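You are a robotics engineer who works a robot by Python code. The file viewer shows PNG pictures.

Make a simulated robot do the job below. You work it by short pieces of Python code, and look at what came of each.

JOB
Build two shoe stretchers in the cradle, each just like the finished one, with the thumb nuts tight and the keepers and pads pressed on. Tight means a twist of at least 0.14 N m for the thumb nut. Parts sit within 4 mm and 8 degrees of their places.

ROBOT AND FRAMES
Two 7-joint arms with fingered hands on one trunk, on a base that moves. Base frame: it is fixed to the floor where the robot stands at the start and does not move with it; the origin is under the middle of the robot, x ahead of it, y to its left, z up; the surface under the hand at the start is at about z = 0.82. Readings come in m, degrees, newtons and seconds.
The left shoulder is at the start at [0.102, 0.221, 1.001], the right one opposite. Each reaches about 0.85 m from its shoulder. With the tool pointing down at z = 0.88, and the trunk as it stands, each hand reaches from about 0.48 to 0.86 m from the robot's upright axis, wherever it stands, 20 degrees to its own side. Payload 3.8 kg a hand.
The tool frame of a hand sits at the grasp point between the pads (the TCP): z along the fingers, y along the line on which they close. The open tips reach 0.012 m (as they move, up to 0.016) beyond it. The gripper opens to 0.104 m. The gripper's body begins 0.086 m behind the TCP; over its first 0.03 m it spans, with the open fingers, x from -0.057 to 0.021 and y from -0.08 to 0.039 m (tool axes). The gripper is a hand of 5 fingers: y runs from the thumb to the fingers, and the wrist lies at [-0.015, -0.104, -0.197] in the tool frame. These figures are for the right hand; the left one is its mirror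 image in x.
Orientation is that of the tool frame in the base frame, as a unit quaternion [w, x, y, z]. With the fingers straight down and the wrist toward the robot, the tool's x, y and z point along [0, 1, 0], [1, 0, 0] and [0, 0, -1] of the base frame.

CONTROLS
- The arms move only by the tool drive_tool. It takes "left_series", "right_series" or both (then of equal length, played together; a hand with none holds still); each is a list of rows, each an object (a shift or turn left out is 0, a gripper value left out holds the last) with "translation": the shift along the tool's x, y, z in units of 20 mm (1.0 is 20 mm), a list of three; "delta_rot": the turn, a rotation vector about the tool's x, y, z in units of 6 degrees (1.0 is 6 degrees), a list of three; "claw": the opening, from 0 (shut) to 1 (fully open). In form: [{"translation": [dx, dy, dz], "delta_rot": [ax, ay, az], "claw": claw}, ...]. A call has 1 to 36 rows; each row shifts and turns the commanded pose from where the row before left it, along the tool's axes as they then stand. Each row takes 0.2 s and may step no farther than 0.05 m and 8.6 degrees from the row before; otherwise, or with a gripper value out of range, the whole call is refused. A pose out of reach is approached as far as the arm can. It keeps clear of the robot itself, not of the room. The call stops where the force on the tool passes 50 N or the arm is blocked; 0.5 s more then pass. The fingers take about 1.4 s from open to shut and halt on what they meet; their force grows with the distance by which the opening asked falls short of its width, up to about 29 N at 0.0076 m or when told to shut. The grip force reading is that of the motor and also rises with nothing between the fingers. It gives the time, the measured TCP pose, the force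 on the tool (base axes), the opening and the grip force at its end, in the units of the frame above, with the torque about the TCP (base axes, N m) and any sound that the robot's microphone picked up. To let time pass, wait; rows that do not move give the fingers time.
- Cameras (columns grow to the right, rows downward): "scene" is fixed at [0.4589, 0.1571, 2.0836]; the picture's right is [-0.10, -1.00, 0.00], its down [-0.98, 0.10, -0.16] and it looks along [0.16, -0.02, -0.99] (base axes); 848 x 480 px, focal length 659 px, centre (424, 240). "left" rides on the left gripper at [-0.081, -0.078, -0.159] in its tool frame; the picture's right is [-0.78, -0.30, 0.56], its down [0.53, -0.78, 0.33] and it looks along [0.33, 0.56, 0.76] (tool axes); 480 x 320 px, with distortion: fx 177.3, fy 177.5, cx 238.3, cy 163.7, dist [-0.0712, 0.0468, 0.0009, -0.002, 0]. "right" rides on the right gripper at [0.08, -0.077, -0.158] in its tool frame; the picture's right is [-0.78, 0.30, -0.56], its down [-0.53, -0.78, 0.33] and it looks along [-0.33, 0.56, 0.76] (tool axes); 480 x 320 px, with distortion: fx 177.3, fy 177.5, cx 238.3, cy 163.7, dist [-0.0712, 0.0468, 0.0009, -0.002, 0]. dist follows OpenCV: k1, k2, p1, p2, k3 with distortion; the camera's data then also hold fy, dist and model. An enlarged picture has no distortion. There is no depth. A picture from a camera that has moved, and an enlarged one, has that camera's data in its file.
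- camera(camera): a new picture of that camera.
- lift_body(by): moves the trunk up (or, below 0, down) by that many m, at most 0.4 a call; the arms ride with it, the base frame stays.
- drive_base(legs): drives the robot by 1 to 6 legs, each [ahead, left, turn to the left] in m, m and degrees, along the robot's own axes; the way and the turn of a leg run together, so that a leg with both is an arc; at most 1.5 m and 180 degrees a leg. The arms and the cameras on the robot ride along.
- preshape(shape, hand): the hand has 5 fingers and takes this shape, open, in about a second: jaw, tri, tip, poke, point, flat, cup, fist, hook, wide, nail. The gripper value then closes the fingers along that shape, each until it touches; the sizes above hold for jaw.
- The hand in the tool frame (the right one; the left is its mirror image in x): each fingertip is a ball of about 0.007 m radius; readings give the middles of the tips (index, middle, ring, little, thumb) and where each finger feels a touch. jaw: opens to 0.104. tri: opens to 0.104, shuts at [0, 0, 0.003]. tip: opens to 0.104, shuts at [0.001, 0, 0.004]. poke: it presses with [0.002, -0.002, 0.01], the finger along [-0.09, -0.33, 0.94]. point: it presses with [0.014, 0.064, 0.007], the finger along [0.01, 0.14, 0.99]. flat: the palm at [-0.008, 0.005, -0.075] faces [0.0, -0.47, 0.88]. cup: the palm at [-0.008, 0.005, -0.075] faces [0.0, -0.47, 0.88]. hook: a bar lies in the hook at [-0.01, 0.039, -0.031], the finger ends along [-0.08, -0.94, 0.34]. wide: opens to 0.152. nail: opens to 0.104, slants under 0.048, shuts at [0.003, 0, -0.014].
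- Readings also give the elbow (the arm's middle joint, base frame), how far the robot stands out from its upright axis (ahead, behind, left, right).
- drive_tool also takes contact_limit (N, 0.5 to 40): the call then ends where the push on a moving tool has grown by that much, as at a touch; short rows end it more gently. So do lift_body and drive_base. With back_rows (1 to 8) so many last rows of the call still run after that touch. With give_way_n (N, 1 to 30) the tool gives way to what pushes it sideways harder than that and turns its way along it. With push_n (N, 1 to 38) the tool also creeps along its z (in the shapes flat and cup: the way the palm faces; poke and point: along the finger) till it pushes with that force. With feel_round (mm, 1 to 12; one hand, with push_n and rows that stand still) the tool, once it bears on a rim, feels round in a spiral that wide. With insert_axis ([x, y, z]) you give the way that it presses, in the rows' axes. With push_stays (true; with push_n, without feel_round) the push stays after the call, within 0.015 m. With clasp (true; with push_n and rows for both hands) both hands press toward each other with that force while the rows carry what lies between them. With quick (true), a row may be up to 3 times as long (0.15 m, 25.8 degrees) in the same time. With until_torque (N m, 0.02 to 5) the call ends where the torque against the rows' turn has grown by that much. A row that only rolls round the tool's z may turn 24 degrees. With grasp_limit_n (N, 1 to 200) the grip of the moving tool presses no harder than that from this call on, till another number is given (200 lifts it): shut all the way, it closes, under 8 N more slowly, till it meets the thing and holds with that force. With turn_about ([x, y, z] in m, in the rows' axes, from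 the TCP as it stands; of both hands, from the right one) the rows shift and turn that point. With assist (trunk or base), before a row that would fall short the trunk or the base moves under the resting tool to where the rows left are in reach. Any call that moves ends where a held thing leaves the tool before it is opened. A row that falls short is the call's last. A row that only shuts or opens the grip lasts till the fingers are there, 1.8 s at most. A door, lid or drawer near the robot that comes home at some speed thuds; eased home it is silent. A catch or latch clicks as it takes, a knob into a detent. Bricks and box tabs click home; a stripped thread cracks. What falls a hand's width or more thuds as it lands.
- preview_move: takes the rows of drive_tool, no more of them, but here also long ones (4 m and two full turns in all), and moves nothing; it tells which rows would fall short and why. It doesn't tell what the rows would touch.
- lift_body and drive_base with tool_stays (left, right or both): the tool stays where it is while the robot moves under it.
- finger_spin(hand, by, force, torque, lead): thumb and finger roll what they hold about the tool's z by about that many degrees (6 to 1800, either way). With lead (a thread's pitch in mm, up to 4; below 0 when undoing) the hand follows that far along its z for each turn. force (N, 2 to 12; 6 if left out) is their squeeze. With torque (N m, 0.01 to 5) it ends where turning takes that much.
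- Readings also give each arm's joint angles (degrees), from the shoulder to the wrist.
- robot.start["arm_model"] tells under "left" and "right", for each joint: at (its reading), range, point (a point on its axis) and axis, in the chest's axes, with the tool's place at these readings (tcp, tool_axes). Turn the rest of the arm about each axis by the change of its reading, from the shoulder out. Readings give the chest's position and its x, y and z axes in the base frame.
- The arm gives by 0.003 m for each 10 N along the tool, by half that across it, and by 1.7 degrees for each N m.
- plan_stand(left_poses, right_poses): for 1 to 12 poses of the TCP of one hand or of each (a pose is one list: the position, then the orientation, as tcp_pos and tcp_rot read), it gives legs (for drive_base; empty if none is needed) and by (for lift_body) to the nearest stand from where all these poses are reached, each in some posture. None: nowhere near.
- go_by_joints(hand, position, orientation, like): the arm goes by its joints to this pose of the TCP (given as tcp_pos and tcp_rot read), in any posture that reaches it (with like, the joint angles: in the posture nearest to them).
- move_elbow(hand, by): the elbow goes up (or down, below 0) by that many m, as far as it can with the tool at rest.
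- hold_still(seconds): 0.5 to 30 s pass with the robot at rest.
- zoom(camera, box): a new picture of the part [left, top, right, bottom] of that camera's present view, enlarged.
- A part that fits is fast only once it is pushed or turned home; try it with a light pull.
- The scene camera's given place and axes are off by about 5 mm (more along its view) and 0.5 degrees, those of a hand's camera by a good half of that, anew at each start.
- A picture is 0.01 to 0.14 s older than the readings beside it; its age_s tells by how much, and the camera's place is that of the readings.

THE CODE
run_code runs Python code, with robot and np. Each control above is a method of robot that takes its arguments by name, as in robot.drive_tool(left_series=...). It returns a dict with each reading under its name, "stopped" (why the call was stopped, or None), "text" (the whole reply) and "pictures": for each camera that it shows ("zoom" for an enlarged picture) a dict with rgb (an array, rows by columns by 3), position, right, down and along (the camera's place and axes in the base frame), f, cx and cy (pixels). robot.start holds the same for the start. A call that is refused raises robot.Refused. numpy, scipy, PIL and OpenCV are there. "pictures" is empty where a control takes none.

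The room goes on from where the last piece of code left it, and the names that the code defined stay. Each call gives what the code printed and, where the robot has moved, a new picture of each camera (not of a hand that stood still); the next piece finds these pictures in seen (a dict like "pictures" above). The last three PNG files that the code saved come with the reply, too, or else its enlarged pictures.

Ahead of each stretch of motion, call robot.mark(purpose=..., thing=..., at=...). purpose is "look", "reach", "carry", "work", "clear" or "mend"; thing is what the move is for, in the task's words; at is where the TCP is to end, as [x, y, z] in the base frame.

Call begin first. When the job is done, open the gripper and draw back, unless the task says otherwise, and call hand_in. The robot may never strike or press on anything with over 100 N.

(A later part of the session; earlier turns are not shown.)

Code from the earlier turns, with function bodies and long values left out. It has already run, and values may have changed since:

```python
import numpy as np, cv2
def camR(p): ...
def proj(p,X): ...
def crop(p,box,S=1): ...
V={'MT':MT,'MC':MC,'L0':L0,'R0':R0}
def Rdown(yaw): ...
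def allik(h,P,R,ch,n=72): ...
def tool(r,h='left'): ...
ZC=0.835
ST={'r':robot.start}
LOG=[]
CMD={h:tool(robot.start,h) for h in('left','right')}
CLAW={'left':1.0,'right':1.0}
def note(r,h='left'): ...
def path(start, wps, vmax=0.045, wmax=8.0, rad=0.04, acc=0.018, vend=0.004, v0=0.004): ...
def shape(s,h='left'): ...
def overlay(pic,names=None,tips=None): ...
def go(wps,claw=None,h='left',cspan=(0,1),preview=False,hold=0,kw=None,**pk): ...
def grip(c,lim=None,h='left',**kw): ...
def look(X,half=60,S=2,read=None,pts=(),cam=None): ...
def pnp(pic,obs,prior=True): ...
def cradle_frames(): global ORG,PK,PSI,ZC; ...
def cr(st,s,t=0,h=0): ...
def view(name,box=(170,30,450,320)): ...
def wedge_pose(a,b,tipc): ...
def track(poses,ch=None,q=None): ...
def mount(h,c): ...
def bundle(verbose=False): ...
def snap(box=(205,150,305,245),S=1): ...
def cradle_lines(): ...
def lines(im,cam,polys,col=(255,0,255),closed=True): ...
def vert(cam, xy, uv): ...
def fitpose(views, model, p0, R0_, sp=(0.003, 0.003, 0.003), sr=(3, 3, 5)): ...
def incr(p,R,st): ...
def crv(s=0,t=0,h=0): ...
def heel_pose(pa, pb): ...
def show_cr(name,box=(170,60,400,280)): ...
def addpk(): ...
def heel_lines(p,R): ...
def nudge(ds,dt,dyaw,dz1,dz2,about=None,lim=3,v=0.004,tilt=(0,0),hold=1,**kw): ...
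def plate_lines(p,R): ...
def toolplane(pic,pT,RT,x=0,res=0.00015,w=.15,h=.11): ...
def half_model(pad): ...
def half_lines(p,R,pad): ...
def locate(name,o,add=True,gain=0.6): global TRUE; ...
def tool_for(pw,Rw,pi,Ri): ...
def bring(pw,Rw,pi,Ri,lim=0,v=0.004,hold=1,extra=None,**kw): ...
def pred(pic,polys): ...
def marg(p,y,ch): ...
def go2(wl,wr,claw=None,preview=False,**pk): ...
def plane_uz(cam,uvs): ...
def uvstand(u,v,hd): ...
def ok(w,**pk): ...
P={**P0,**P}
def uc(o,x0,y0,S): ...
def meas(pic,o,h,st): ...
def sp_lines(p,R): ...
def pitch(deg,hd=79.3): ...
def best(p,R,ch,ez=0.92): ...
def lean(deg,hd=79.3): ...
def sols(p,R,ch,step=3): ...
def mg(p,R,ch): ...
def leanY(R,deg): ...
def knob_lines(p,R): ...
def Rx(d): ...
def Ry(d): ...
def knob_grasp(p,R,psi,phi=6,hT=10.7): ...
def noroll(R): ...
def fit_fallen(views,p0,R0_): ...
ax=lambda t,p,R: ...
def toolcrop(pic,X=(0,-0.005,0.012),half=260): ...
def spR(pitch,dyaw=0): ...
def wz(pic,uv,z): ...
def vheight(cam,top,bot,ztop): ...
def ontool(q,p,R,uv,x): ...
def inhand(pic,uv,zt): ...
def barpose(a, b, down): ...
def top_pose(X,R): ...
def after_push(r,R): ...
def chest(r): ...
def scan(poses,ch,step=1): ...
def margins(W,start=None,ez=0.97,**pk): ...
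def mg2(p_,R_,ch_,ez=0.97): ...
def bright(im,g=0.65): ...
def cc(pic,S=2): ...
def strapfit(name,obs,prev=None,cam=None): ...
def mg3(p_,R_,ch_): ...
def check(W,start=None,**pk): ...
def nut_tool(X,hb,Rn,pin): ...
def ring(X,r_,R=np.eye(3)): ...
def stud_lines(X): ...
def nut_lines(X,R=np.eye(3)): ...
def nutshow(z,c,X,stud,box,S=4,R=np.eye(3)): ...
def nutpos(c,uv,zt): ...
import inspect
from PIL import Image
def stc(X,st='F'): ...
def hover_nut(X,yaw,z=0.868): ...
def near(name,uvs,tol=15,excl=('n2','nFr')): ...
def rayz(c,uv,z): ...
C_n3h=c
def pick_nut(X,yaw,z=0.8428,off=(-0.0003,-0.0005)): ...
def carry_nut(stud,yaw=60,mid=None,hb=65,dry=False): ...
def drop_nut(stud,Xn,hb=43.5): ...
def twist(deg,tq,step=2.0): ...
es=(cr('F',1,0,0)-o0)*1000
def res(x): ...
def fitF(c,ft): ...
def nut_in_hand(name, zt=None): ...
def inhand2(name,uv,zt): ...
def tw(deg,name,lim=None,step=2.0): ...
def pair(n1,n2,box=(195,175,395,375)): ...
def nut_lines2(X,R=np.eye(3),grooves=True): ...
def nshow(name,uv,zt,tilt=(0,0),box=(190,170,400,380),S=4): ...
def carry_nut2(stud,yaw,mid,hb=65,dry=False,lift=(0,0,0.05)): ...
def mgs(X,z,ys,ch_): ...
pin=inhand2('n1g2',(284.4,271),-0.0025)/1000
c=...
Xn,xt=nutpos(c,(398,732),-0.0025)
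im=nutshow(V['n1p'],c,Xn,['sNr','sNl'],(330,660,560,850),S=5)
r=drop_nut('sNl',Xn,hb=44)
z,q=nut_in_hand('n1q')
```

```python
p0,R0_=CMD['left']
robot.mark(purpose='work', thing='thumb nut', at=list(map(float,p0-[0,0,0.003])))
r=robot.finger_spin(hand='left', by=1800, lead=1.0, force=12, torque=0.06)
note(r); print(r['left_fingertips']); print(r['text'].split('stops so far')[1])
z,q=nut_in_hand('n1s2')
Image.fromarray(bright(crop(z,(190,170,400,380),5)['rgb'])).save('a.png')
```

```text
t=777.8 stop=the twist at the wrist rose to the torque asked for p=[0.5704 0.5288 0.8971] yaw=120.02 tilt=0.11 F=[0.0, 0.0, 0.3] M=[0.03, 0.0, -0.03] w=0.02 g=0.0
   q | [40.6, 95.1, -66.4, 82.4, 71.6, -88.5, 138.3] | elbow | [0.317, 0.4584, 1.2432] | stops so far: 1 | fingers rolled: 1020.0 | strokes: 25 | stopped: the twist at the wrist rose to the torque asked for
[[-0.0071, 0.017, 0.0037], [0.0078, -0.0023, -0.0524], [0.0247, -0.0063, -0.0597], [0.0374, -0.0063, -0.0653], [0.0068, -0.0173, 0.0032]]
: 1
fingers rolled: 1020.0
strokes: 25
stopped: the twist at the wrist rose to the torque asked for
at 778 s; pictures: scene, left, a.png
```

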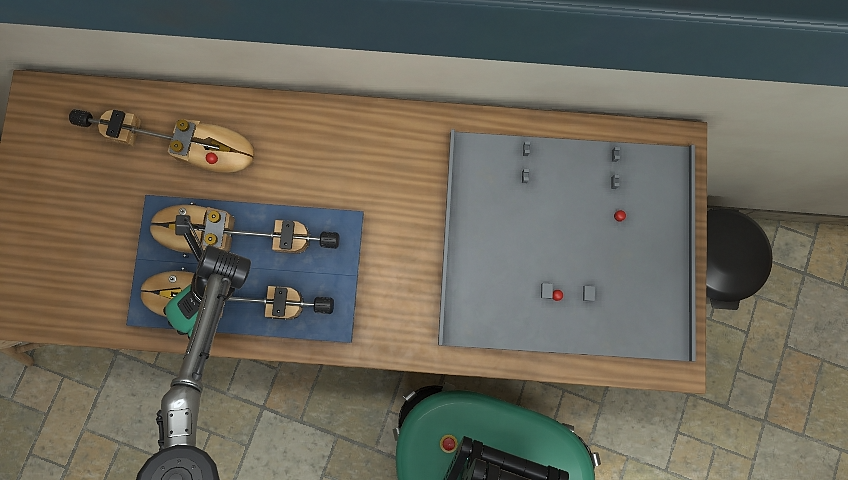

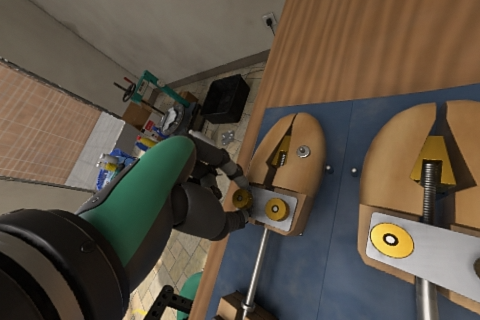

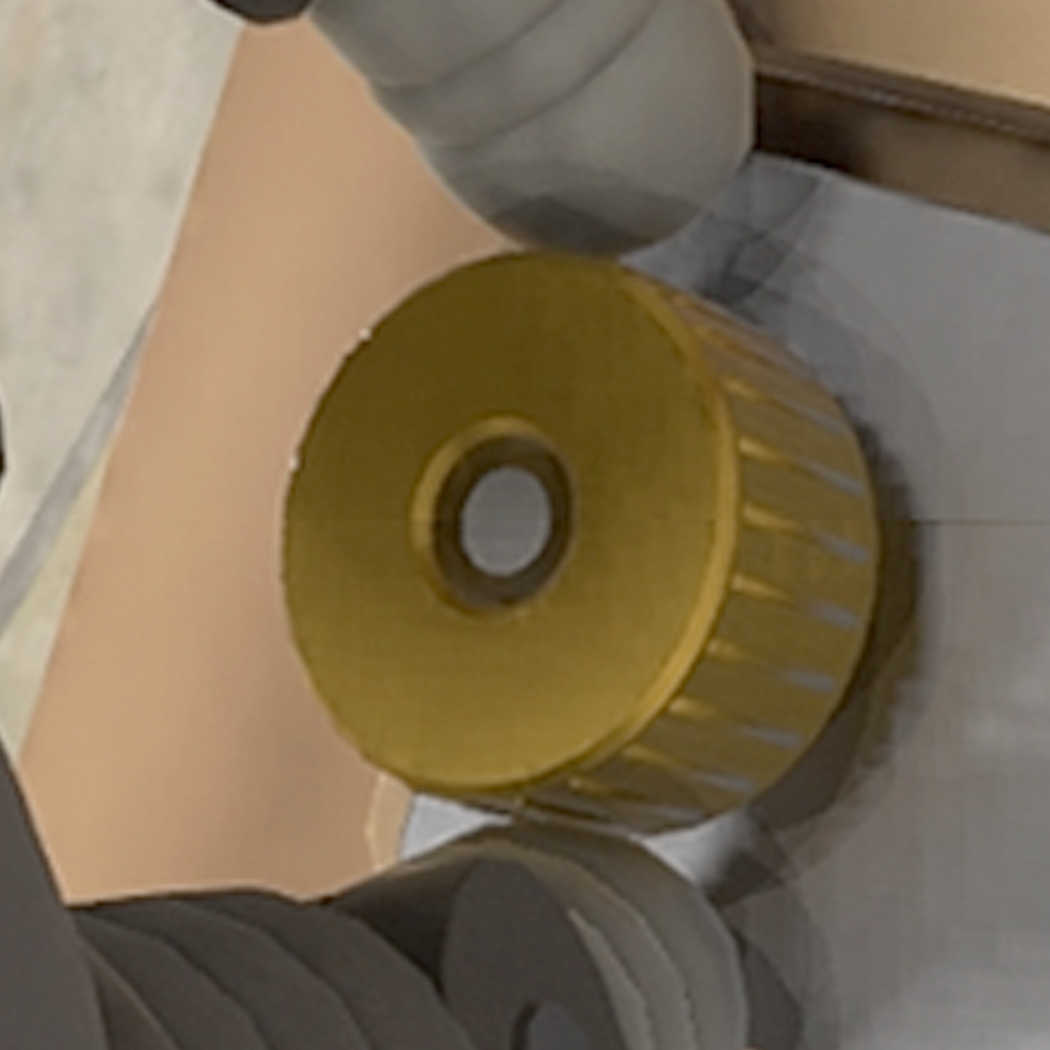

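```python
x=inhand2('n1s2',(288.8,273.2),-0.0008); print(x)
dl=np.array([x[0]-0.0,x[1]+0.3,1.9])/1000
r=robot.drive_tool(left_series=[{'claw':0.27},{'translation':list(dl/0.02)}]); CLAW['left']=0.27; note(r); print(r['left_fingertips'])
z,q=nut_in_hand('n1t')
Image.fromarray(bright(crop(z,(190,170,400,380),5)['rgb'])).save('a.png')
```

```text
[-0.4679  0.8865 -0.8   ]
t=778.8 stop=None p=[0.5707 0.5286 0.8945] yaw=120.02 tilt=0.11 F=[-0.2, 0.5, -0.3] M=[-0.01, -0.02, -0.03] w=0.0255 g=0.0
   q | [40.5, 94.8, -66.5, 81.9, 71.5, -88.2, 138.2] | elbow | [0.3195, 0.4588, 1.2456] | left joints allow a turn about the tool's z of: [220.0, -80.0] | stops so far: 1
[[-0.0004, 0.0214, 0.0034], [0.0081, -0.0046, -0.0464], [0.0252, -0.0079, -0.0554], [0.0363, -0.0084, -0.062], [0.0, -0.022, 0.0029]]
at 779 s; pictures: scene, left, a.png
```

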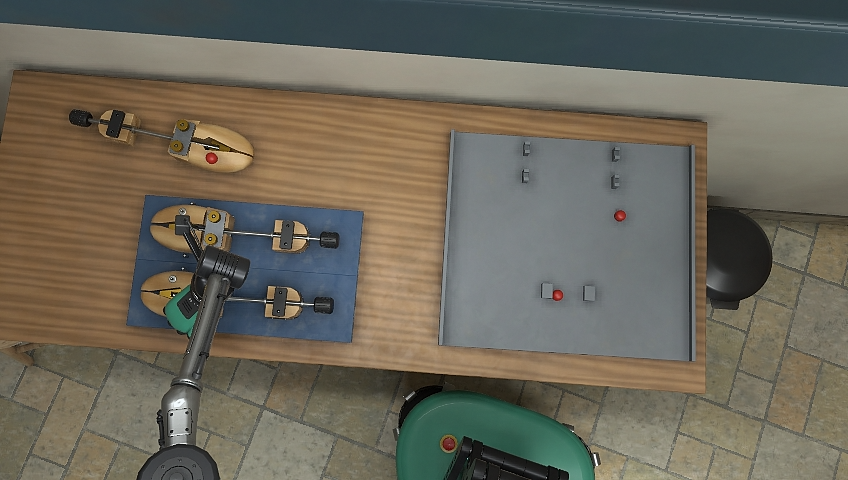

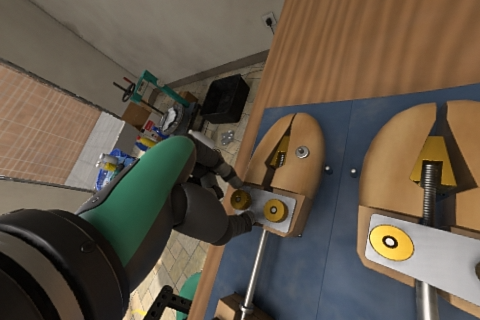

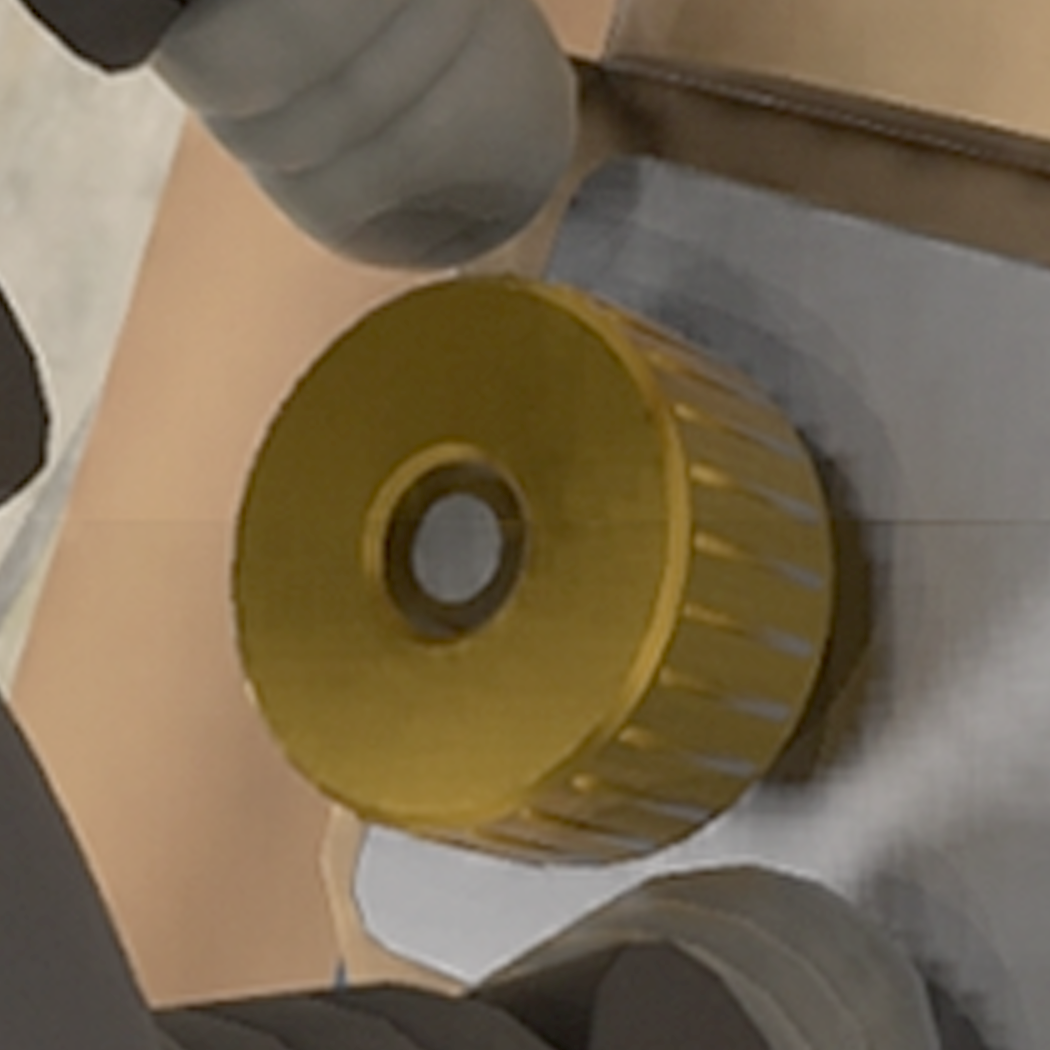

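```python
x=inhand2('n1t',(279.4,278.8),-0.003); print(x)
r=robot.drive_tool(left_series=[{'translation':[0.0006/0.02,0,0]},{'claw':0.0},{}],grasp_limit_n=24); CLAW['left']=0; note(r); print(r['left_fingertips'])
CMD['left']=(tool(r)[0],Rdown(120))
z,q=nut_in_hand('n1u')
t_=r['left_touch']
if np.linalg.norm(r['left_mean force'])<1.5 and abs(t_[0][0]+t_[4][0])<0.003:
    r=tw(60,'n1v',step=3); pair('n1u','n1v')
else: pair('n1t','n1u')
```

```text
[ 0.6659 -0.1731 -3.    ]
t=780.5 stop=None p=[0.5707 0.5303 0.8945] yaw=119.91 tilt=0.11 F=[0.7, -1.9, 0.0] M=[0.02, -0.01, -0.04] w=0.0135 g=23.6
   q | [40.4, 94.9, -66.5, 82.1, 71.5, -88.1, 138.3] | elbow | [0.3164, 0.4584, 1.2392] | left_mean force: [0.94, -1.05, 0.08] | left_touch: [[-0.0003, 0.0098, 0.0042], -, -, -, [0.0003, -0.0107, 0.0023]] | right_mean force: [0.2, 0.08, 0.23] | left joints allow a turn about the tool's z of: [220.0, -80.0] | stops so far: 1
[[-0.0015, 0.0124, 0.0032], [0.0079, -0.003, -0.0553], [0.0253, -0.0077, -0.0622], [0.0364, -0.009, -0.0677], [0.0016, -0.0152, 0.0032]]
t=785.0 stop=None p=[0.5711 0.5307 0.8947] yaw=60.68 tilt=0.26 F=[-0.4, 0.7, -0.9] M=[0.03, 0.02, 0.14] w=0.0125 g=24.0
   q | [34.4, 113.2, -76.4, 103.3, 52.0, -46.6, 110.4] | elbow | [0.2677, 0.4653, 1.3181] | left_touch: [[-0.0012, 0.0094, 0.0034], -, -, -, [-0.0024, -0.0102, 0.0027]] | left joints allow a turn about the tool's z of: [160.0, -140.0] | stops so far: 1
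   tips [-0.001, 0.0139, 0.0042] [-0.0031, -0.014, 0.0025]
at 785 s; pictures: scene, left, a.png
```

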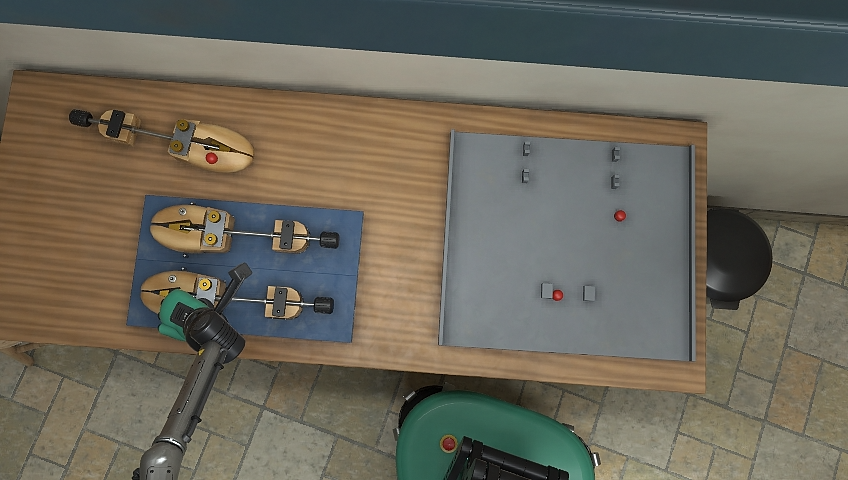

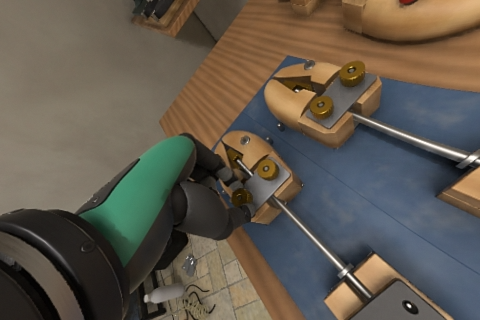

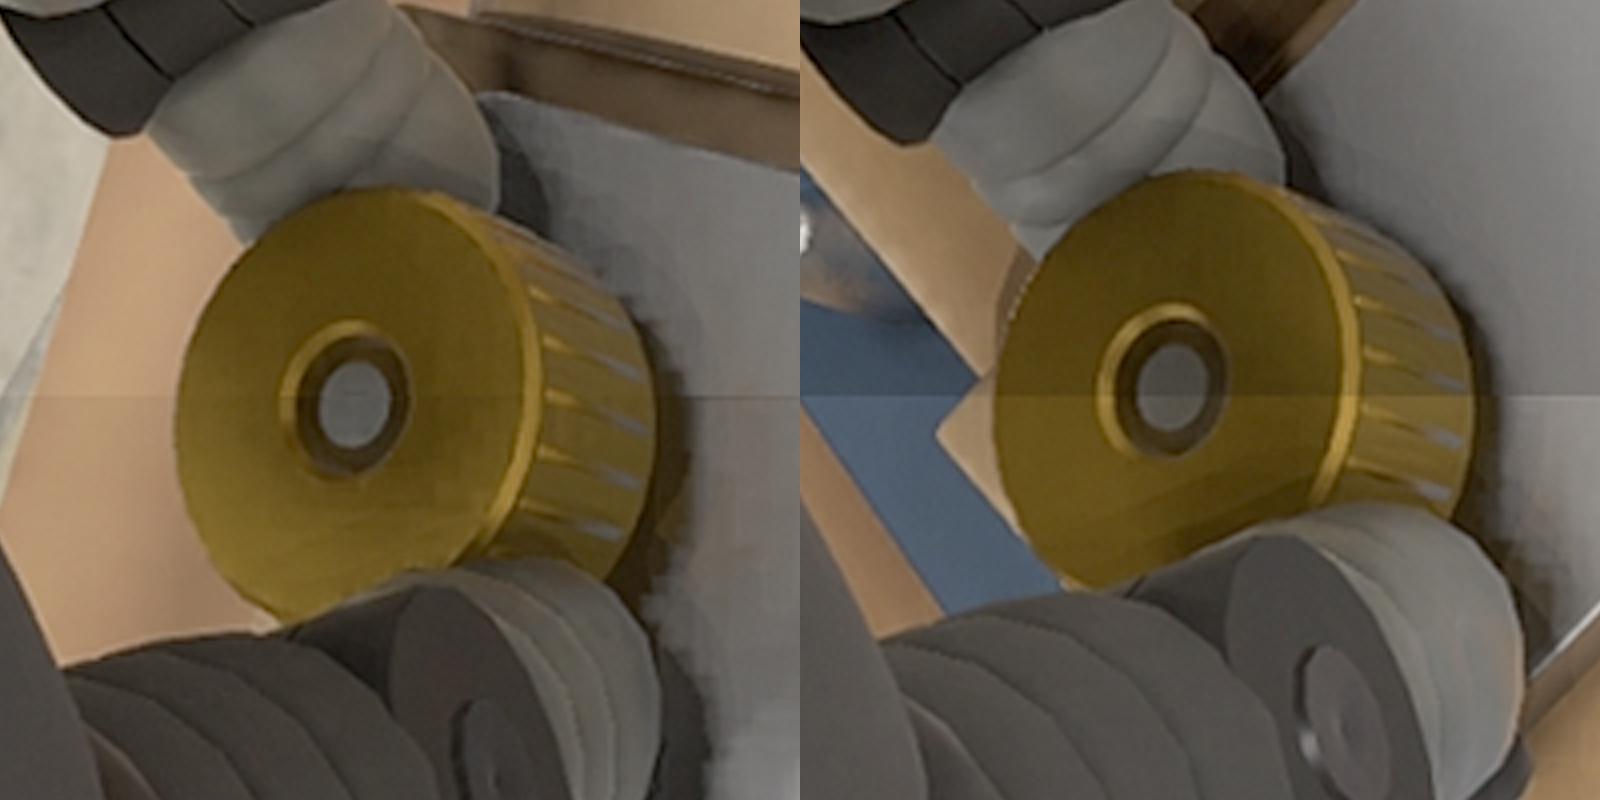

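```python
r=tw(28,'n1w',step=2); pair('n1v','n1w')
```

```text
t=788.2 stop=None p=[0.5714 0.5306 0.8945] yaw=32.36 tilt=0.16 F=[-0.5, 0.4, 0.9] M=[0.02, -0.04, 0.26] w=0.0125 g=24.3
   q | [32.1, 117.8, -81.6, 102.6, 42.8, -20.8, 96.5] | elbow | [0.2554, 0.4626, 1.3367] | left_touch: [[-0.0012, 0.0099, 0.004], -, -, -, [0.0, -0.0099, 0.0022]] | left joints allow a turn about the tool's z of: [130.0, -170.0] | stops so far: 1
   tips [-0.001, 0.0139, 0.0042] [0.0002, -0.0153, 0.0023]
at 788 s; pictures: scene, left, a.png
```

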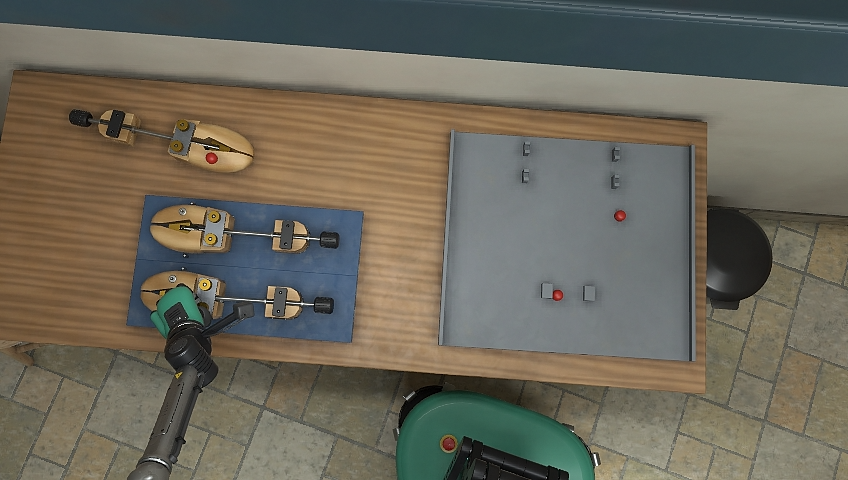

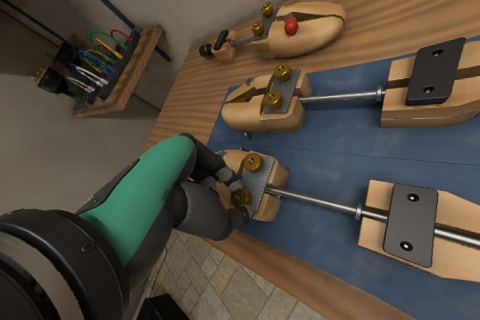

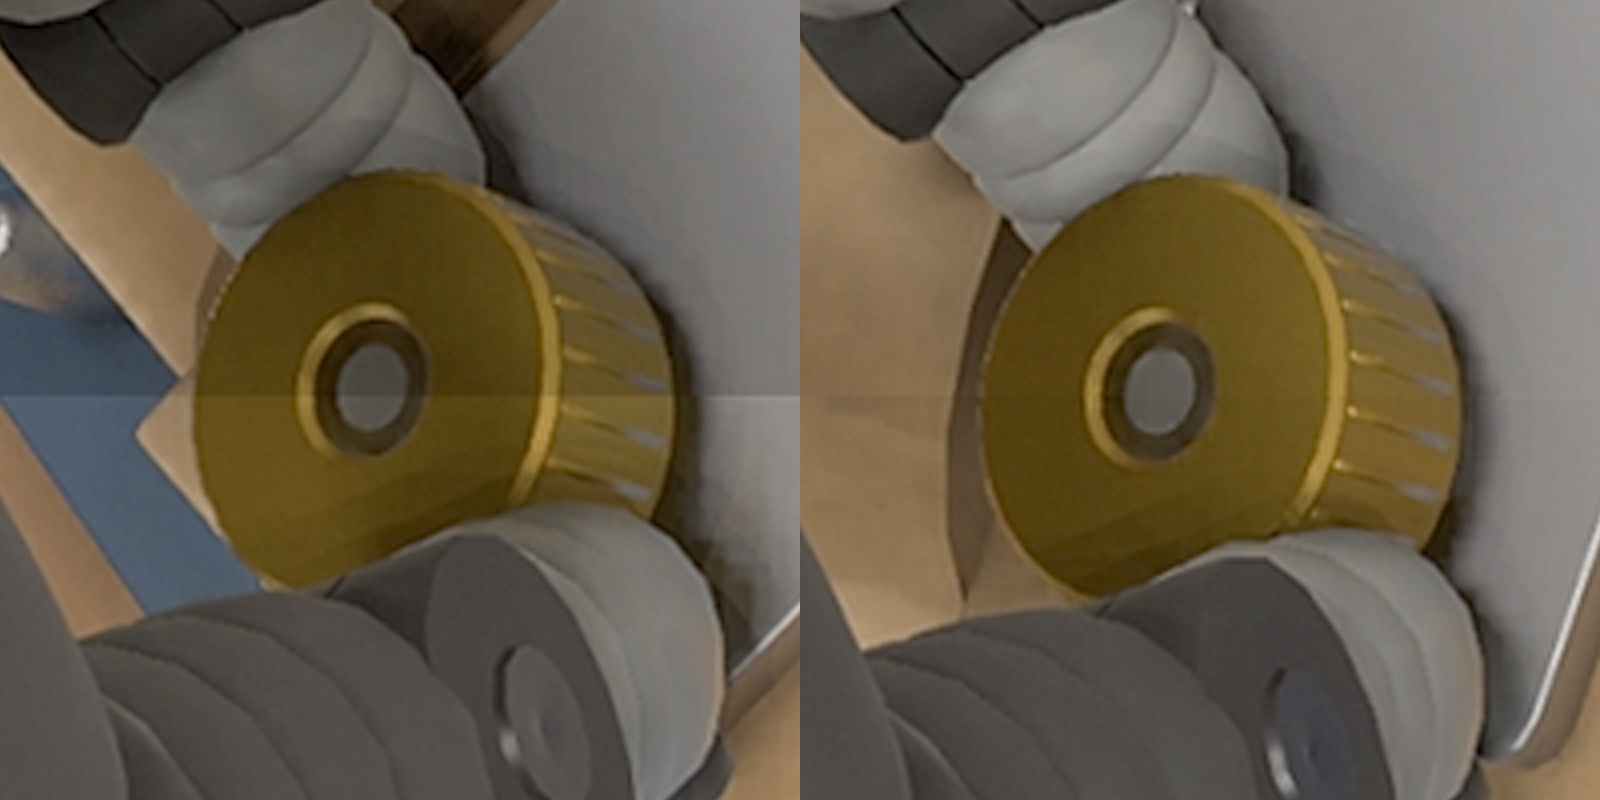

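```python
def padlines(Xb,r=10.5,hc=6,ht=11,R=np.eye(3)):
    up_=R@np.array([0,0,1e-3])
    L=[ring(Xb,r,R),ring(Xb+hc*up_,r,R),np.array([Xb,Xb+ht*up_])]
    return L
def show_on(name,c,L,box,S=5,col=(0,255,0)):
    cq=crop(dict(c,rgb=V[name]['rgb']),box,S); return lines(bright(cq['rgb']),cq,L,col)
# pad 2 on the tray, view n3h: fit the bottom and shoulder rings to picked outline points
def ringfit(c,pts,z):
    X=np.array([rayz(c,uv,z) for uv in pts])[:,:2]
    A=np.c_[2*X,np.ones(len(X))]; s=np.linalg.lstsq(A,(X**2).sum(1),rcond=None)[0]; r=np.sqrt(s[2]+s[:2]@s[:2])
    return s[:2],r*1000,np.round((np.linalg.norm(X-s[:2],axis=1)-r)*1000,2)
f5=lambda pts:[(510+(u-800)/5,490+v/5) for u,v in pts]
sh=f5([(1386,340),(1362,440),(1300,525),(1220,580),(1140,597),(1070,580),(990,510),(945,380),(985,255),(1070,175),(1170,149),(1290,180),(1365,250)])
bt=f5([(1453,400),(1440,480),(1390,560),(1300,625),(1220,645),(1160,635),(1435,310)])
print('bottom',ringfit(C_n3h,bt,0.828))
for zz in (0.833,0.834,0.835,0.836): print('shoulder',zz,ringfit(C_n3h,sh,zz)[:2])
ims=[bright(crop(V['n3ab'],(1040,170,1230,340),4)['rgb']),bright(crop(V['n3z'],(710,50,900,220),4)['rgb'])]
ims2=[bright(crop(V['n1p'],(745,470,840,555),8)['rgb']),bright(crop(V['n3aa'],(340,460,435,545),8)['rgb'])]
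Image.fromarray(np.vstack([np.hstack(ims),np.hstack(ims2)])).save('a.png')
```

```text
bottom (array([ 0.6662, -0.2626]), np.float64(10.552569286487456), array([-0.07,  0.03, -0.02, -0.  ,  0.09, -0.07,  0.04]))
shoulder 0.833 (array([ 0.668 , -0.2616]), np.float64(10.803583113729825))
shoulder 0.834 (array([ 0.6675, -0.2619]), np.float64(10.749460410466666))
shoulder 0.835 (array([ 0.667 , -0.2621]), np.float64(10.695337707207496))
shoulder 0.836 (array([ 0.6665, -0.2624]), np.float64(10.641215004020188))
at 788 s; pictures: a.png
```

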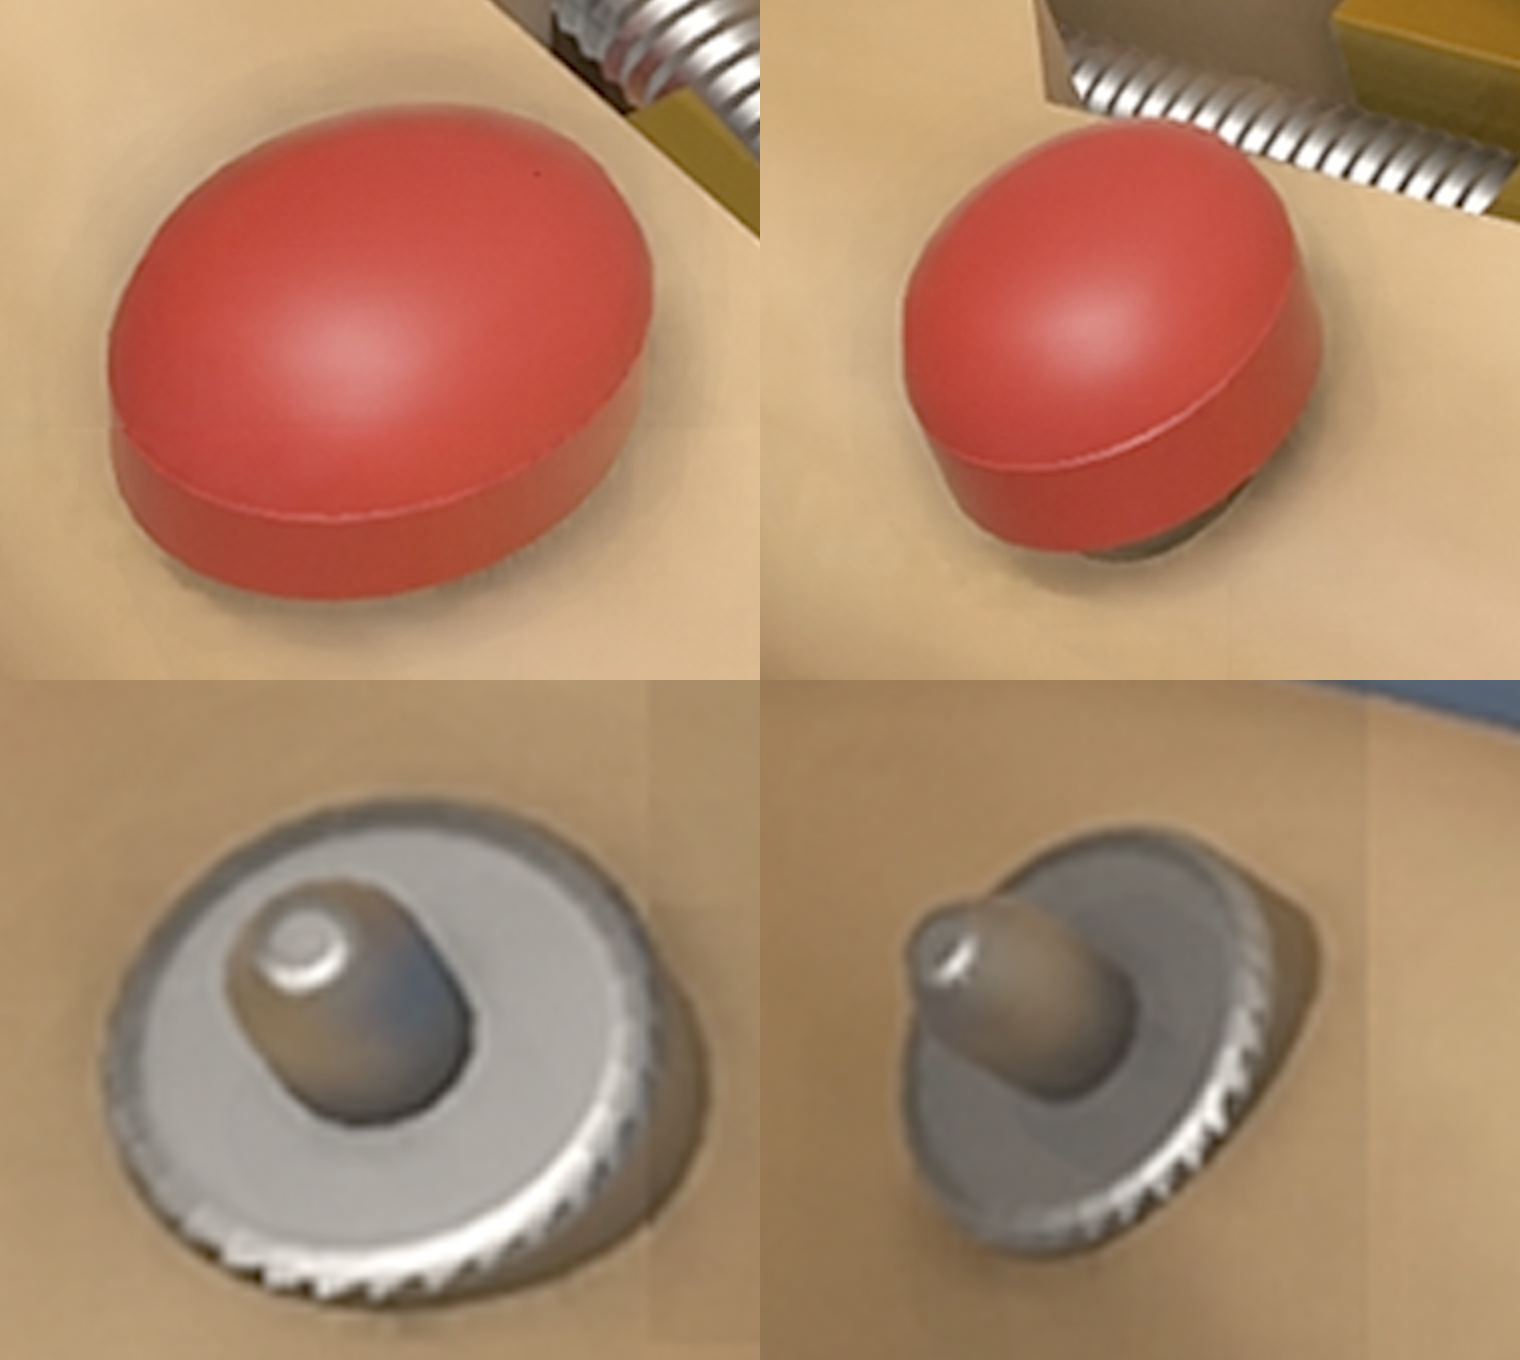

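```python
def tri(obs):
    A=np.zeros((3,3)); b=np.zeros(3)
    for c_,uv in obs:
        d=camR(c_).T@np.array([(uv[0]-c_['cx'])/c_['f'],(uv[1]-c_['cy'])/c_['f'],1]); d/=np.linalg.norm(d); M=np.eye(3)-np.outer(d,d); A+=M; b+=M@c_['position']
    X=np.linalg.solve(A,b); print('res',[np.round(proj(c_,X)-uv,1).tolist() for c_,uv in obs]); return X
caa=pnp(V['n3aa'],{'cFL':(341,351),'post0':(500,474),'sNr':(161,1181),'sNl':(40,1363),'mn2':(576,48)})
XF=tri([(V['n3ab']['fit'],(550,415)),(V['n3ak']['fit'],(740,453)),(caa,(363.1,493.1))]); print('pinF',stc(XF))
c1=V['n1p']['fit']
XN=tri([(c1,(745+302/8,470+(940-680)/8)),(caa,(80,924))]); print('pinN',stc(XN,'N'))
for hb in (36,37,38,39,40):
    print(hb,stc(rayz(caa,(380.6,505),ZC+hb/1000)),stc(rayz(c1,(745+378/8,470+(1040-680)/8),ZC+hb/1000),'N'))
print('pin top at h45',stc(rayz(caa,(363.1,493.1),ZC+0.045)),stc(rayz(c1,(745+302/8,470+(940-680)/8),ZC+0.045),'N'))
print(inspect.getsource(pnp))
```

```text
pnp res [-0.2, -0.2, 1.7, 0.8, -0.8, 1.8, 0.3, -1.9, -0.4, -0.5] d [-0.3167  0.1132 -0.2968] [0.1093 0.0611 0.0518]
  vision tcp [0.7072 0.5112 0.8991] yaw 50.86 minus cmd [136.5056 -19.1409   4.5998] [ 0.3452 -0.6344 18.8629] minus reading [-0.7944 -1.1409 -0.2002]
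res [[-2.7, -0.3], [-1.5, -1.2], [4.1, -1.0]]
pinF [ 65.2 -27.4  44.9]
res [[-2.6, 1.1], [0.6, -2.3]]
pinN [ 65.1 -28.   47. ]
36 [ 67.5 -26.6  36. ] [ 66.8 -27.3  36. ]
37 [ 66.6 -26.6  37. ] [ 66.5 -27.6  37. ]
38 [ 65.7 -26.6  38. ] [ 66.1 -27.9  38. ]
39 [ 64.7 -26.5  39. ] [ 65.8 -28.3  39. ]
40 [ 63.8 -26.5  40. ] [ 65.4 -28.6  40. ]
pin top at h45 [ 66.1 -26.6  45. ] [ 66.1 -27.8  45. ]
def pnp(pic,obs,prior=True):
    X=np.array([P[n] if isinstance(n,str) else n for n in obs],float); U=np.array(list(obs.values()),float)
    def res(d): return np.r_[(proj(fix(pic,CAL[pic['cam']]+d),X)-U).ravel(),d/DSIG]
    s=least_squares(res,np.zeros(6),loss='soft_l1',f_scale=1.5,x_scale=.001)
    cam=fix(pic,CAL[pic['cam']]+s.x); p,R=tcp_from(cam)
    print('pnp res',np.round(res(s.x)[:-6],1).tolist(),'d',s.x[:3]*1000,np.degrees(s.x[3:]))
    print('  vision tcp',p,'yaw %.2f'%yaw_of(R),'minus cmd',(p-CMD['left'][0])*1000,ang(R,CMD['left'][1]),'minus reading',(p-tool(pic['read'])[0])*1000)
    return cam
at 788 s; pictures: none, as the robot has not moved
```

```python
for l in LOG:
    if 270<l['clock']<362 and 'left_fingertips' in l:
        t_=l.get('left_touch'); 
        print(l['clock'],l['left_shape'],l['left_tcp_pos'],'F',l['left_force'][2],'w',l['left_gripper_width'],'g',l['left_grasp_force'],l['left_fingertips'][0],l['left_fingertips'][4],None if t_ is None else (t_[0],t_[4]), l.get('heard',''))
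ch=chest(ST['r'])
for n,z,ys in (('pd1',0.822,range(-40,41,10)),('pd2',0.822,range(-40,41,10)),('padF',0.875,range(0,101,10)),('padN',0.875,range(0,121,10))):
    print('  ',n,z,mgs(P[n],z,ys,ch))
```

```text
271.0 nail [0.4601, -0.216, 0.8218] F 0.5 w 0.0326 g 0.0 [-0.0021, 0.0236, -0.0138] [-0.0009, -0.0234, -0.0152] ([-0.0051, 0.0197, -0.006], None) 
272.9 nail [0.4599, -0.2166, 0.821] F 2.4 w 0.0181 g 8.5 [-0.0027, 0.016, -0.0142] [-0.0029, -0.0174, -0.015] ([-0.0004, 0.0125, -0.0103], [-0.0012, -0.0109, -0.0116]) 
274.1 nail [0.4587, -0.216, 0.8422] F -0.5 w 0.0174 g 7.6 [-0.0027, 0.016, -0.0142] [-0.0029, -0.0174, -0.015] ([-0.0015, 0.0116, -0.0115], [0.0, -0.011, -0.0124]) 
278.4 nail [0.5675, 0.394, 0.8767] F -0.3 w 0.0174 g 8.3 [-0.0027, 0.016, -0.0142] [-0.0029, -0.0174, -0.015] ([-0.0012, 0.0111, -0.0111], [-0.0004, -0.0112, -0.0126]) 
280.8 nail [0.5683, 0.392, 0.866] F 1.0 w 0.0175 g 8.0 [-0.0027, 0.016, -0.0142] [-0.0029, -0.0174, -0.015] ([-0.0016, 0.0107, -0.0101], [-0.0011, -0.0114, -0.0117]) 
283.6 nail [0.5684, 0.392, 0.8655] F 0.4 w 0.0289 g 0.1 [-0.0015, 0.0223, -0.0135] [-0.0023, -0.0224, -0.015] None 
285.4 nail [0.5569, 0.3959, 0.8806] F 0.0 w 0.0026 g 0.1 [-0.0035, 0.0066, -0.0126] [-0.0015, -0.0109, -0.0146] None 
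287.2 nail [0.5553, 0.3927, 0.872] F 21.6 w 0.0001 g 19.4 [-0.0049, 0.0034, -0.0164] [-0.0034, -0.0072, -0.0173] ([-0.0047, 0.0012, -0.0101], None) snap
288.4 nail [0.5819, 0.3893, 0.875] F 5.0 w 0.0001 g 19.7 [-0.005, 0.0024, -0.015] [-0.0026, -0.0071, -0.0158] None 
289.8 nail [0.5821, 0.39, 0.8706] F 25.3 w 0.0001 g 19.7 [-0.005, 0.0024, -0.015] [-0.0026, -0.0076, -0.0169] ([-0.0052, -0.0009, -0.0095], None) 
294.5 nail [0.6969, -0.1999, 0.8402] F -0.8 w 0.032 g 0.1 [-0.0013, 0.0239, -0.0128] [-0.0017, -0.0239, -0.015] None 
296.2 nail [0.7, -0.2008, 0.8207] F 2.5 w 0.0322 g 0.0 [-0.0021, 0.0225, -0.0137] [-0.0017, -0.0239, -0.015] ([-0.0064, 0.0199, -0.0074], [-0.0007, -0.0238, -0.0067]) 
296.9 nail [0.7001, -0.2006, 0.8204] F 2.8 w 0.0237 g 0.1 [-0.0031, 0.017, -0.0142] [-0.0016, -0.0191, -0.0152] ([-0.0057, 0.0117, -0.0091], [-0.0021, -0.0171, -0.0094]) 
298.1 nail [0.7, -0.2006, 0.8208] F 2.9 w 0.0177 g 8.1 [-0.0026, 0.0156, -0.0132] [-0.0027, -0.017, -0.0146] ([-0.002, 0.0109, -0.01], [-0.0016, -0.012, -0.0119]) 
299.6 nail [0.6992, -0.2007, 0.8259] F -0.8 w 0.0166 g 7.8 [-0.0033, 0.0164, -0.0134] [-0.0027, -0.017, -0.0146] ([-0.0013, 0.0101, -0.0107], [-0.0009, -0.0104, -0.0125]) 
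301.9 nail [0.6988, -0.2014, 0.9742] F -0.8 w 0.0166 g 8.2 [-0.0023, 0.0148, -0.0132] [-0.0028, -0.0175, -0.0149] ([-0.0005, 0.0102, -0.0098], [-0.0004, -0.0114, -0.0114]) 
303.6 nail [0.7003, -0.202, 0.9756] F 0.0 w 0.0166 g 8.1 [-0.0023, 0.0148, -0.0132] [-0.0028, -0.0175, -0.0149] ([0.0005, 0.0096, -0.0094], [-0.0008, -0.0124, -0.0121]) 
308.1 nail [0.6891, 0.3729, 0.8824] F -0.1 w 0.0167 g 8.1 [-0.0023, 0.0148, -0.0132] [-0.0012, -0.0168, -0.0151] ([-0.0003, 0.0115, -0.0098], [0.0004, -0.0106, -0.012]) 
310.3 nail [0.6873, 0.3723, 0.8656] F 1.2 w 0.0169 g 8.1 [-0.0033, 0.0145, -0.0141] [-0.0012, -0.0168, -0.0151] ([0.0005, 0.0097, -0.01], [-0.001, -0.0122, -0.0128]) 
311.9 nail [0.6871, 0.3723, 0.8656] F 0.5 w 0.0294 g 0.0 [-0.001, 0.0209, -0.0118] [-0.0013, -0.024, -0.0147] (None, [0.0032, -0.0265, -0.0069]) 
313.4 nail [0.6839, 0.3712, 0.8796] F -0.8 w 0.0037 g 0.0 [-0.0041, 0.0052, -0.0137] [-0.003, -0.0124, -0.0148] None 
315.5 nail [0.6864, 0.3711, 0.8711] F 22.2 w 0.0 g 19.7 [-0.0056, 0.0034, -0.0147] [-0.0027, -0.0072, -0.017] None snap
318.4 nail [0.7799, 0.0128, 0.8307] F 0.5 w 0.0439 g 0.1 [-0.0005, 0.0282, -0.014] [-0.0003, -0.0301, -0.015] None 
320.1 nail [0.7812, 0.0115, 0.8212] F 1.3 w 0.0438 g 0.1 [-0.0005, 0.0282, -0.014] [-0.0003, -0.0301, -0.015] ([-0.0049, 0.0272, -0.0058], None) 
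321.6 nail [0.7818, 0.0109, 0.8214] F 3.3 w 0.03 g 5.4 [-0.0022, 0.0204, -0.0141] [-0.0019, -0.0253, -0.0154] ([-0.0019, 0.0151, -0.0086], [-0.0001, -0.0182, -0.0102]) 
322.9 nail [0.7805, 0.0109, 0.8351] F 0.1 w 0.0275 g 5.9 [-0.0019, 0.0194, -0.0127] [-0.002, -0.0236, -0.0138] ([0.0017, 0.0166, -0.0081], [0.0017, -0.0182, -0.0073]) 
324.1 nail [0.7811, 0.0119, 0.8238] F 0.0 w 0.027 g 6.0 [-0.0019, 0.0194, -0.0127] [-0.0027, -0.0234, -0.0141] ([0.0006, 0.0163, -0.0078], [0.0002, -0.0181, -0.0075]) 
325.6 nail [0.7811, 0.0121, 0.8237] F 0.1 w 0.0402 g 0.1 [-0.0004, 0.026, -0.0128] [-0.0013, -0.0286, -0.0156] None 
326.7 nail [0.7834, 0.0052, 0.8219] F -0.5 w 0.0404 g 0.0 [-0.0019, 0.0256, -0.0141] [-0.0013, -0.0286, -0.0156] None 
328.6 nail [0.7834, 0.005, 0.8221] F 2.0 w 0.0288 g 6.0 [-0.0026, 0.0208, -0.0135] [-0.001, -0.0228, -0.0152] ([0.0003, 0.0161, -0.009], [0.0004, -0.0183, -0.0071]) 
329.8 nail [0.7831, 0.0047, 0.8401] F -0.6 w 0.0286 g 6.9 [-0.0026, 0.0208, -0.0135] [-0.001, -0.0228, -0.0152] ([0.0011, 0.0158, -0.0078], [0.0012, -0.0182, -0.0062]) 
332.3 nail [0.7522, 0.1999, 0.8643] F 0.0 w 0.0284 g 6.7 [-0.0026, 0.0208, -0.0135] [-0.0035, -0.0232, -0.0148] ([0.0007, 0.0165, -0.0078], [0.0, -0.0179, -0.0067]) 
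335.4 nail [0.7169, 0.5016, 0.8996] F -0.5 w 0.0284 g 7.0 [-0.0026, 0.0208, -0.0135] [-0.0023, -0.0227, -0.0154] ([0.0015, 0.0175, -0.0076], [0.0022, -0.0167, -0.0066]) 
336.5 nail [0.72, 0.5003, 0.894] F -0.9 w 0.0284 g 6.9 [-0.0026, 0.0208, -0.0135] [-0.0023, -0.0227, -0.0154] ([0.0018, 0.0168, -0.0085], [0.0016, -0.0174, -0.0068]) 
338.8 nail [0.7207, 0.5017, 0.8796] F 0.7 w 0.0291 g 6.2 [-0.0026, 0.0208, -0.0135] [-0.0034, -0.0229, -0.0147] ([0.001, 0.0183, -0.0083], [0.0007, -0.0166, -0.0067]) 
340.0 nail [0.7209, 0.5016, 0.8794] F 1.4 w 0.0416 g 0.1 [-0.0001, 0.028, -0.0141] [-0.0023, -0.0277, -0.0154] ([-0.0005, 0.0242, -0.0074], None) 
345.5 nail [0.4129, -0.323, 0.833] F 0.0 w 0.041 g 0.0 [-0.0012, 0.0279, -0.0145] [-0.0006, -0.028, -0.0154] None 
346.7 nail [0.4073, -0.3198, 0.8211] F -0.3 w 0.041 g 0.1 [-0.0012, 0.0279, -0.0145] [-0.0006, -0.028, -0.0154] None 
348.0 nail [0.4079, -0.3201, 0.8221] F 1.2 w 0.0285 g 6.7 [-0.0021, 0.0204, -0.0144] [-0.0021, -0.024, -0.0144] ([-0.0002, 0.0159, -0.0089], [0.0, -0.0178, -0.0084]) 
349.4 nail [0.4205, -0.3136, 0.8437] F -0.6 w 0.0265 g 6.2 [-0.0017, 0.0202, -0.0133] [-0.0023, -0.0242, -0.0135] ([0.0011, 0.0152, -0.0074], [0.0006, -0.0174, -0.0073]) 
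355.3 nail [0.5972, 0.5269, 0.9006] F -0.6 w 0.0262 g 6.2 [-0.0017, 0.0202, -0.0133] [-0.0023, -0.0242, -0.0135] ([0.0022, 0.0161, -0.0075], [0.0025, -0.0177, -0.006]) 
356.4 nail [0.5977, 0.5251, 0.8938] F -0.8 w 0.0262 g 6.3 [-0.0017, 0.0202, -0.0133] [-0.0023, -0.0242, -0.0135] ([0.0017, 0.016, -0.0066], [0.0023, -0.0181, -0.0062]) 
357.8 nail [0.5982, 0.5262, 0.8808] F -1.1 w 0.0262 g 6.3 [-0.0017, 0.0202, -0.0133] [-0.0015, -0.0235, -0.0144] ([0.0018, 0.0165, -0.0069], [0.0017, -0.0176, -0.0069]) 
359.1 nail [0.5978, 0.5253, 0.8792] F -1.2 w 0.0406 g 0.1 [-0.0008, 0.0264, -0.0144] [-0.0008, -0.0284, -0.0156] None 
360.3 nail [0.5972, 0.525, 0.9252] F 0.8 w 0.0401 g 0.0 [-0.0008, 0.0264, -0.0144] [-0.0008, -0.0284, -0.0156] None 
361.2 tip [0.5974, 0.5253, 0.9257] F -0.2 w 0.0998 g 0.0 [-0.0003, 0.0553, 0.0026] [-0.0005, -0.0591, 0.0018] None 
   pd1 0.822 [(-40, 38), (-30, 38), (-20, 39), (-10, 39), (0, 35), (10, 31), (20, 29), (30, 27), (40, 25)]
   pd2 0.822 [(-40, 28), (-30, 26), (-20, 23), (-10, 18), (0, 9), (10, -1), (20, -1), (30, -1), (40, -1)]
   padF 0.875 [(0, -1), (10, 31), (20, 38), (30, 42), (40, 43), (50, 42), (60, 39), (70, 32), (80, 17), (90, -1), (100, -1)]
   padN 0.875 [(0, 28), (10, 40), (20, 42), (30, 42), (40, 43), (50, 44), (60, 46), (70, 49), (80, 52), (90, 48), (100, 42), (110, 37), (120, 34)]
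at 788 s; pictures: none, as the robot has not moved
```

```python
def check2(W,start=None,**pk):
    ms=[]
    for p_,R_ in path(start or CMD['left'],W,**pk):
        Q,E,m=allik('left',p_,R_,ch,180); k=(E[:,2]>1.05)&(E[:,2]<1.35)&(Q[:,2]<0)&(Q[:,0]>0.3)&(Q[:,5]<0)
        ms.append(int(m[k].max()) if k.any() else -1)
    print('margins',ms); return min(ms)
P['pd2']=np.array([0.6662,-0.2626,0.8365]); P['padF']=XF.copy()
p0,R0_=CMD['left']
up=(p0+[0,0,0.045],Rdown(32))
Rn=Rdown(-25); H=(np.r_[P['pd2'][:2],0.845]-Rn@np.array([-0.0015,-0.0005,0]),Rn)
W=[(np.r_[0.62,0.15,0.95],Rdown(10)),(H[0]+[-0.005,0.03,0.04],Rdown(-24)),H]
print(check2(W,start=up))
robot.mark(purpose='clear', thing='thumb nut', at=list(map(float,up[0])))
r=grip(0.28,lim=8)
r=go([up])
r=shape('nail')
if ok(W):
    robot.mark(purpose='reach', thing='pad', at=list(map(float,H[0])))
    r=go(W,claw=0.31,cspan=(0,0.6))
    z=view('p2h',(170,70,380,290))
    Image.fromarray(overlay(dict(z,rgb=bright(z['rgb'])),None,tips=r)).save('a.png')
    print(r['left_fingertips'])
```

```text
margins [24, 25, 26, 24, 21, 18, 17, 17, 18, 20, 23, 27, 32, 38, 44, 49, 51, 45, 36, 30, 27]
17
t=789.7 stop=None p=[0.5694 0.5299 0.8948] yaw=31.95 tilt=0.32 F=[0.3, -0.5, -0.5] M=[0.05, 0.01, 0.01] w=0.0276 g=0.0
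   q | [31.9, 118.0, -81.6, 102.5, 42.9, -20.3, 96.2] | elbow | [0.2534, 0.465, 1.3372] | left_mean force: [0.13, -0.24, -0.02] | right_mean force: [0.3, -0.17, 0.01] | left joints allow a turn about the tool's z of: [130.0, -170.0] | stops so far: 1
   tips [[-0.0003, 0.0225, 0.0042], [0.0084, -0.0037, -0.0501], [0.0, -0.0228, 0.0031]]
t=790.8 stop=None p=[0.5699 0.5302 0.9394] yaw=31.95 tilt=0.32 F=[0.6, -0.4, -0.1] M=[-0.02, 0.0, 0.0] w=0.0273 g=0.1
   q | [25.7, 125.2, -75.2, 106.0, 53.8, -18.4, 89.7] | elbow | [0.2496, 0.4485, 1.3761] | left joints allow a turn about the tool's z of: [120.0, -150.0] | stops so far: 1
   rows 3 err mm [-0.8 -0.1 -0.1] deg [ 0.0894 -0.3117 -0.0535]
t=791.7 stop=None p=[0.5705 0.5295 0.9391] yaw=31.95 tilt=0.32 F=[0.6, -0.4, 0.3] M=[0.03, 0.02, 0.04] w=0.0979 g=0.0
   q | [25.5, 125.1, -75.2, 105.8, 54.0, -18.2, 89.6] | elbow | [0.2496, 0.4485, 1.3761] | stops so far: 1
[[-0.0001, 0.0564, 0.0026], [0.0094, -0.004, -0.0482], [0.0251, -0.0066, -0.0551], [0.0353, -0.008, -0.0619], [0.0, -0.0579, 0.0024]]
21 rows: every row is in reach
t=796.4 stop=None p=[ 0.6677 -0.2615  0.8453] yaw=-25.07 tilt=0.23 F=[0.5, -0.2, -0.7] M=[0.0, 0.01, 0.0] w=0.0331 g=0.1
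   q | [61.3, 1.9, -62.2, 45.5, 23.2, -56.3, 46.9] | elbow | [0.4087, 0.0708, 1.0959] | left joints allow a turn about the tool's z of: [50.0, -30.0] | stops so far: 1
   rows 21 err mm [ 0.4129 -0.0482  0.3   ] deg [ 0.1231 -0.1932 -0.0664]
[[-0.0027, 0.0229, -0.0145], [0.0094, -0.004, -0.0482], [0.0251, -0.0066, -0.0551], [0.0372, -0.0074, -0.0612], [-0.0018, -0.024, -0.0149]]
at 796 s; pictures: scene, left, a.png
```

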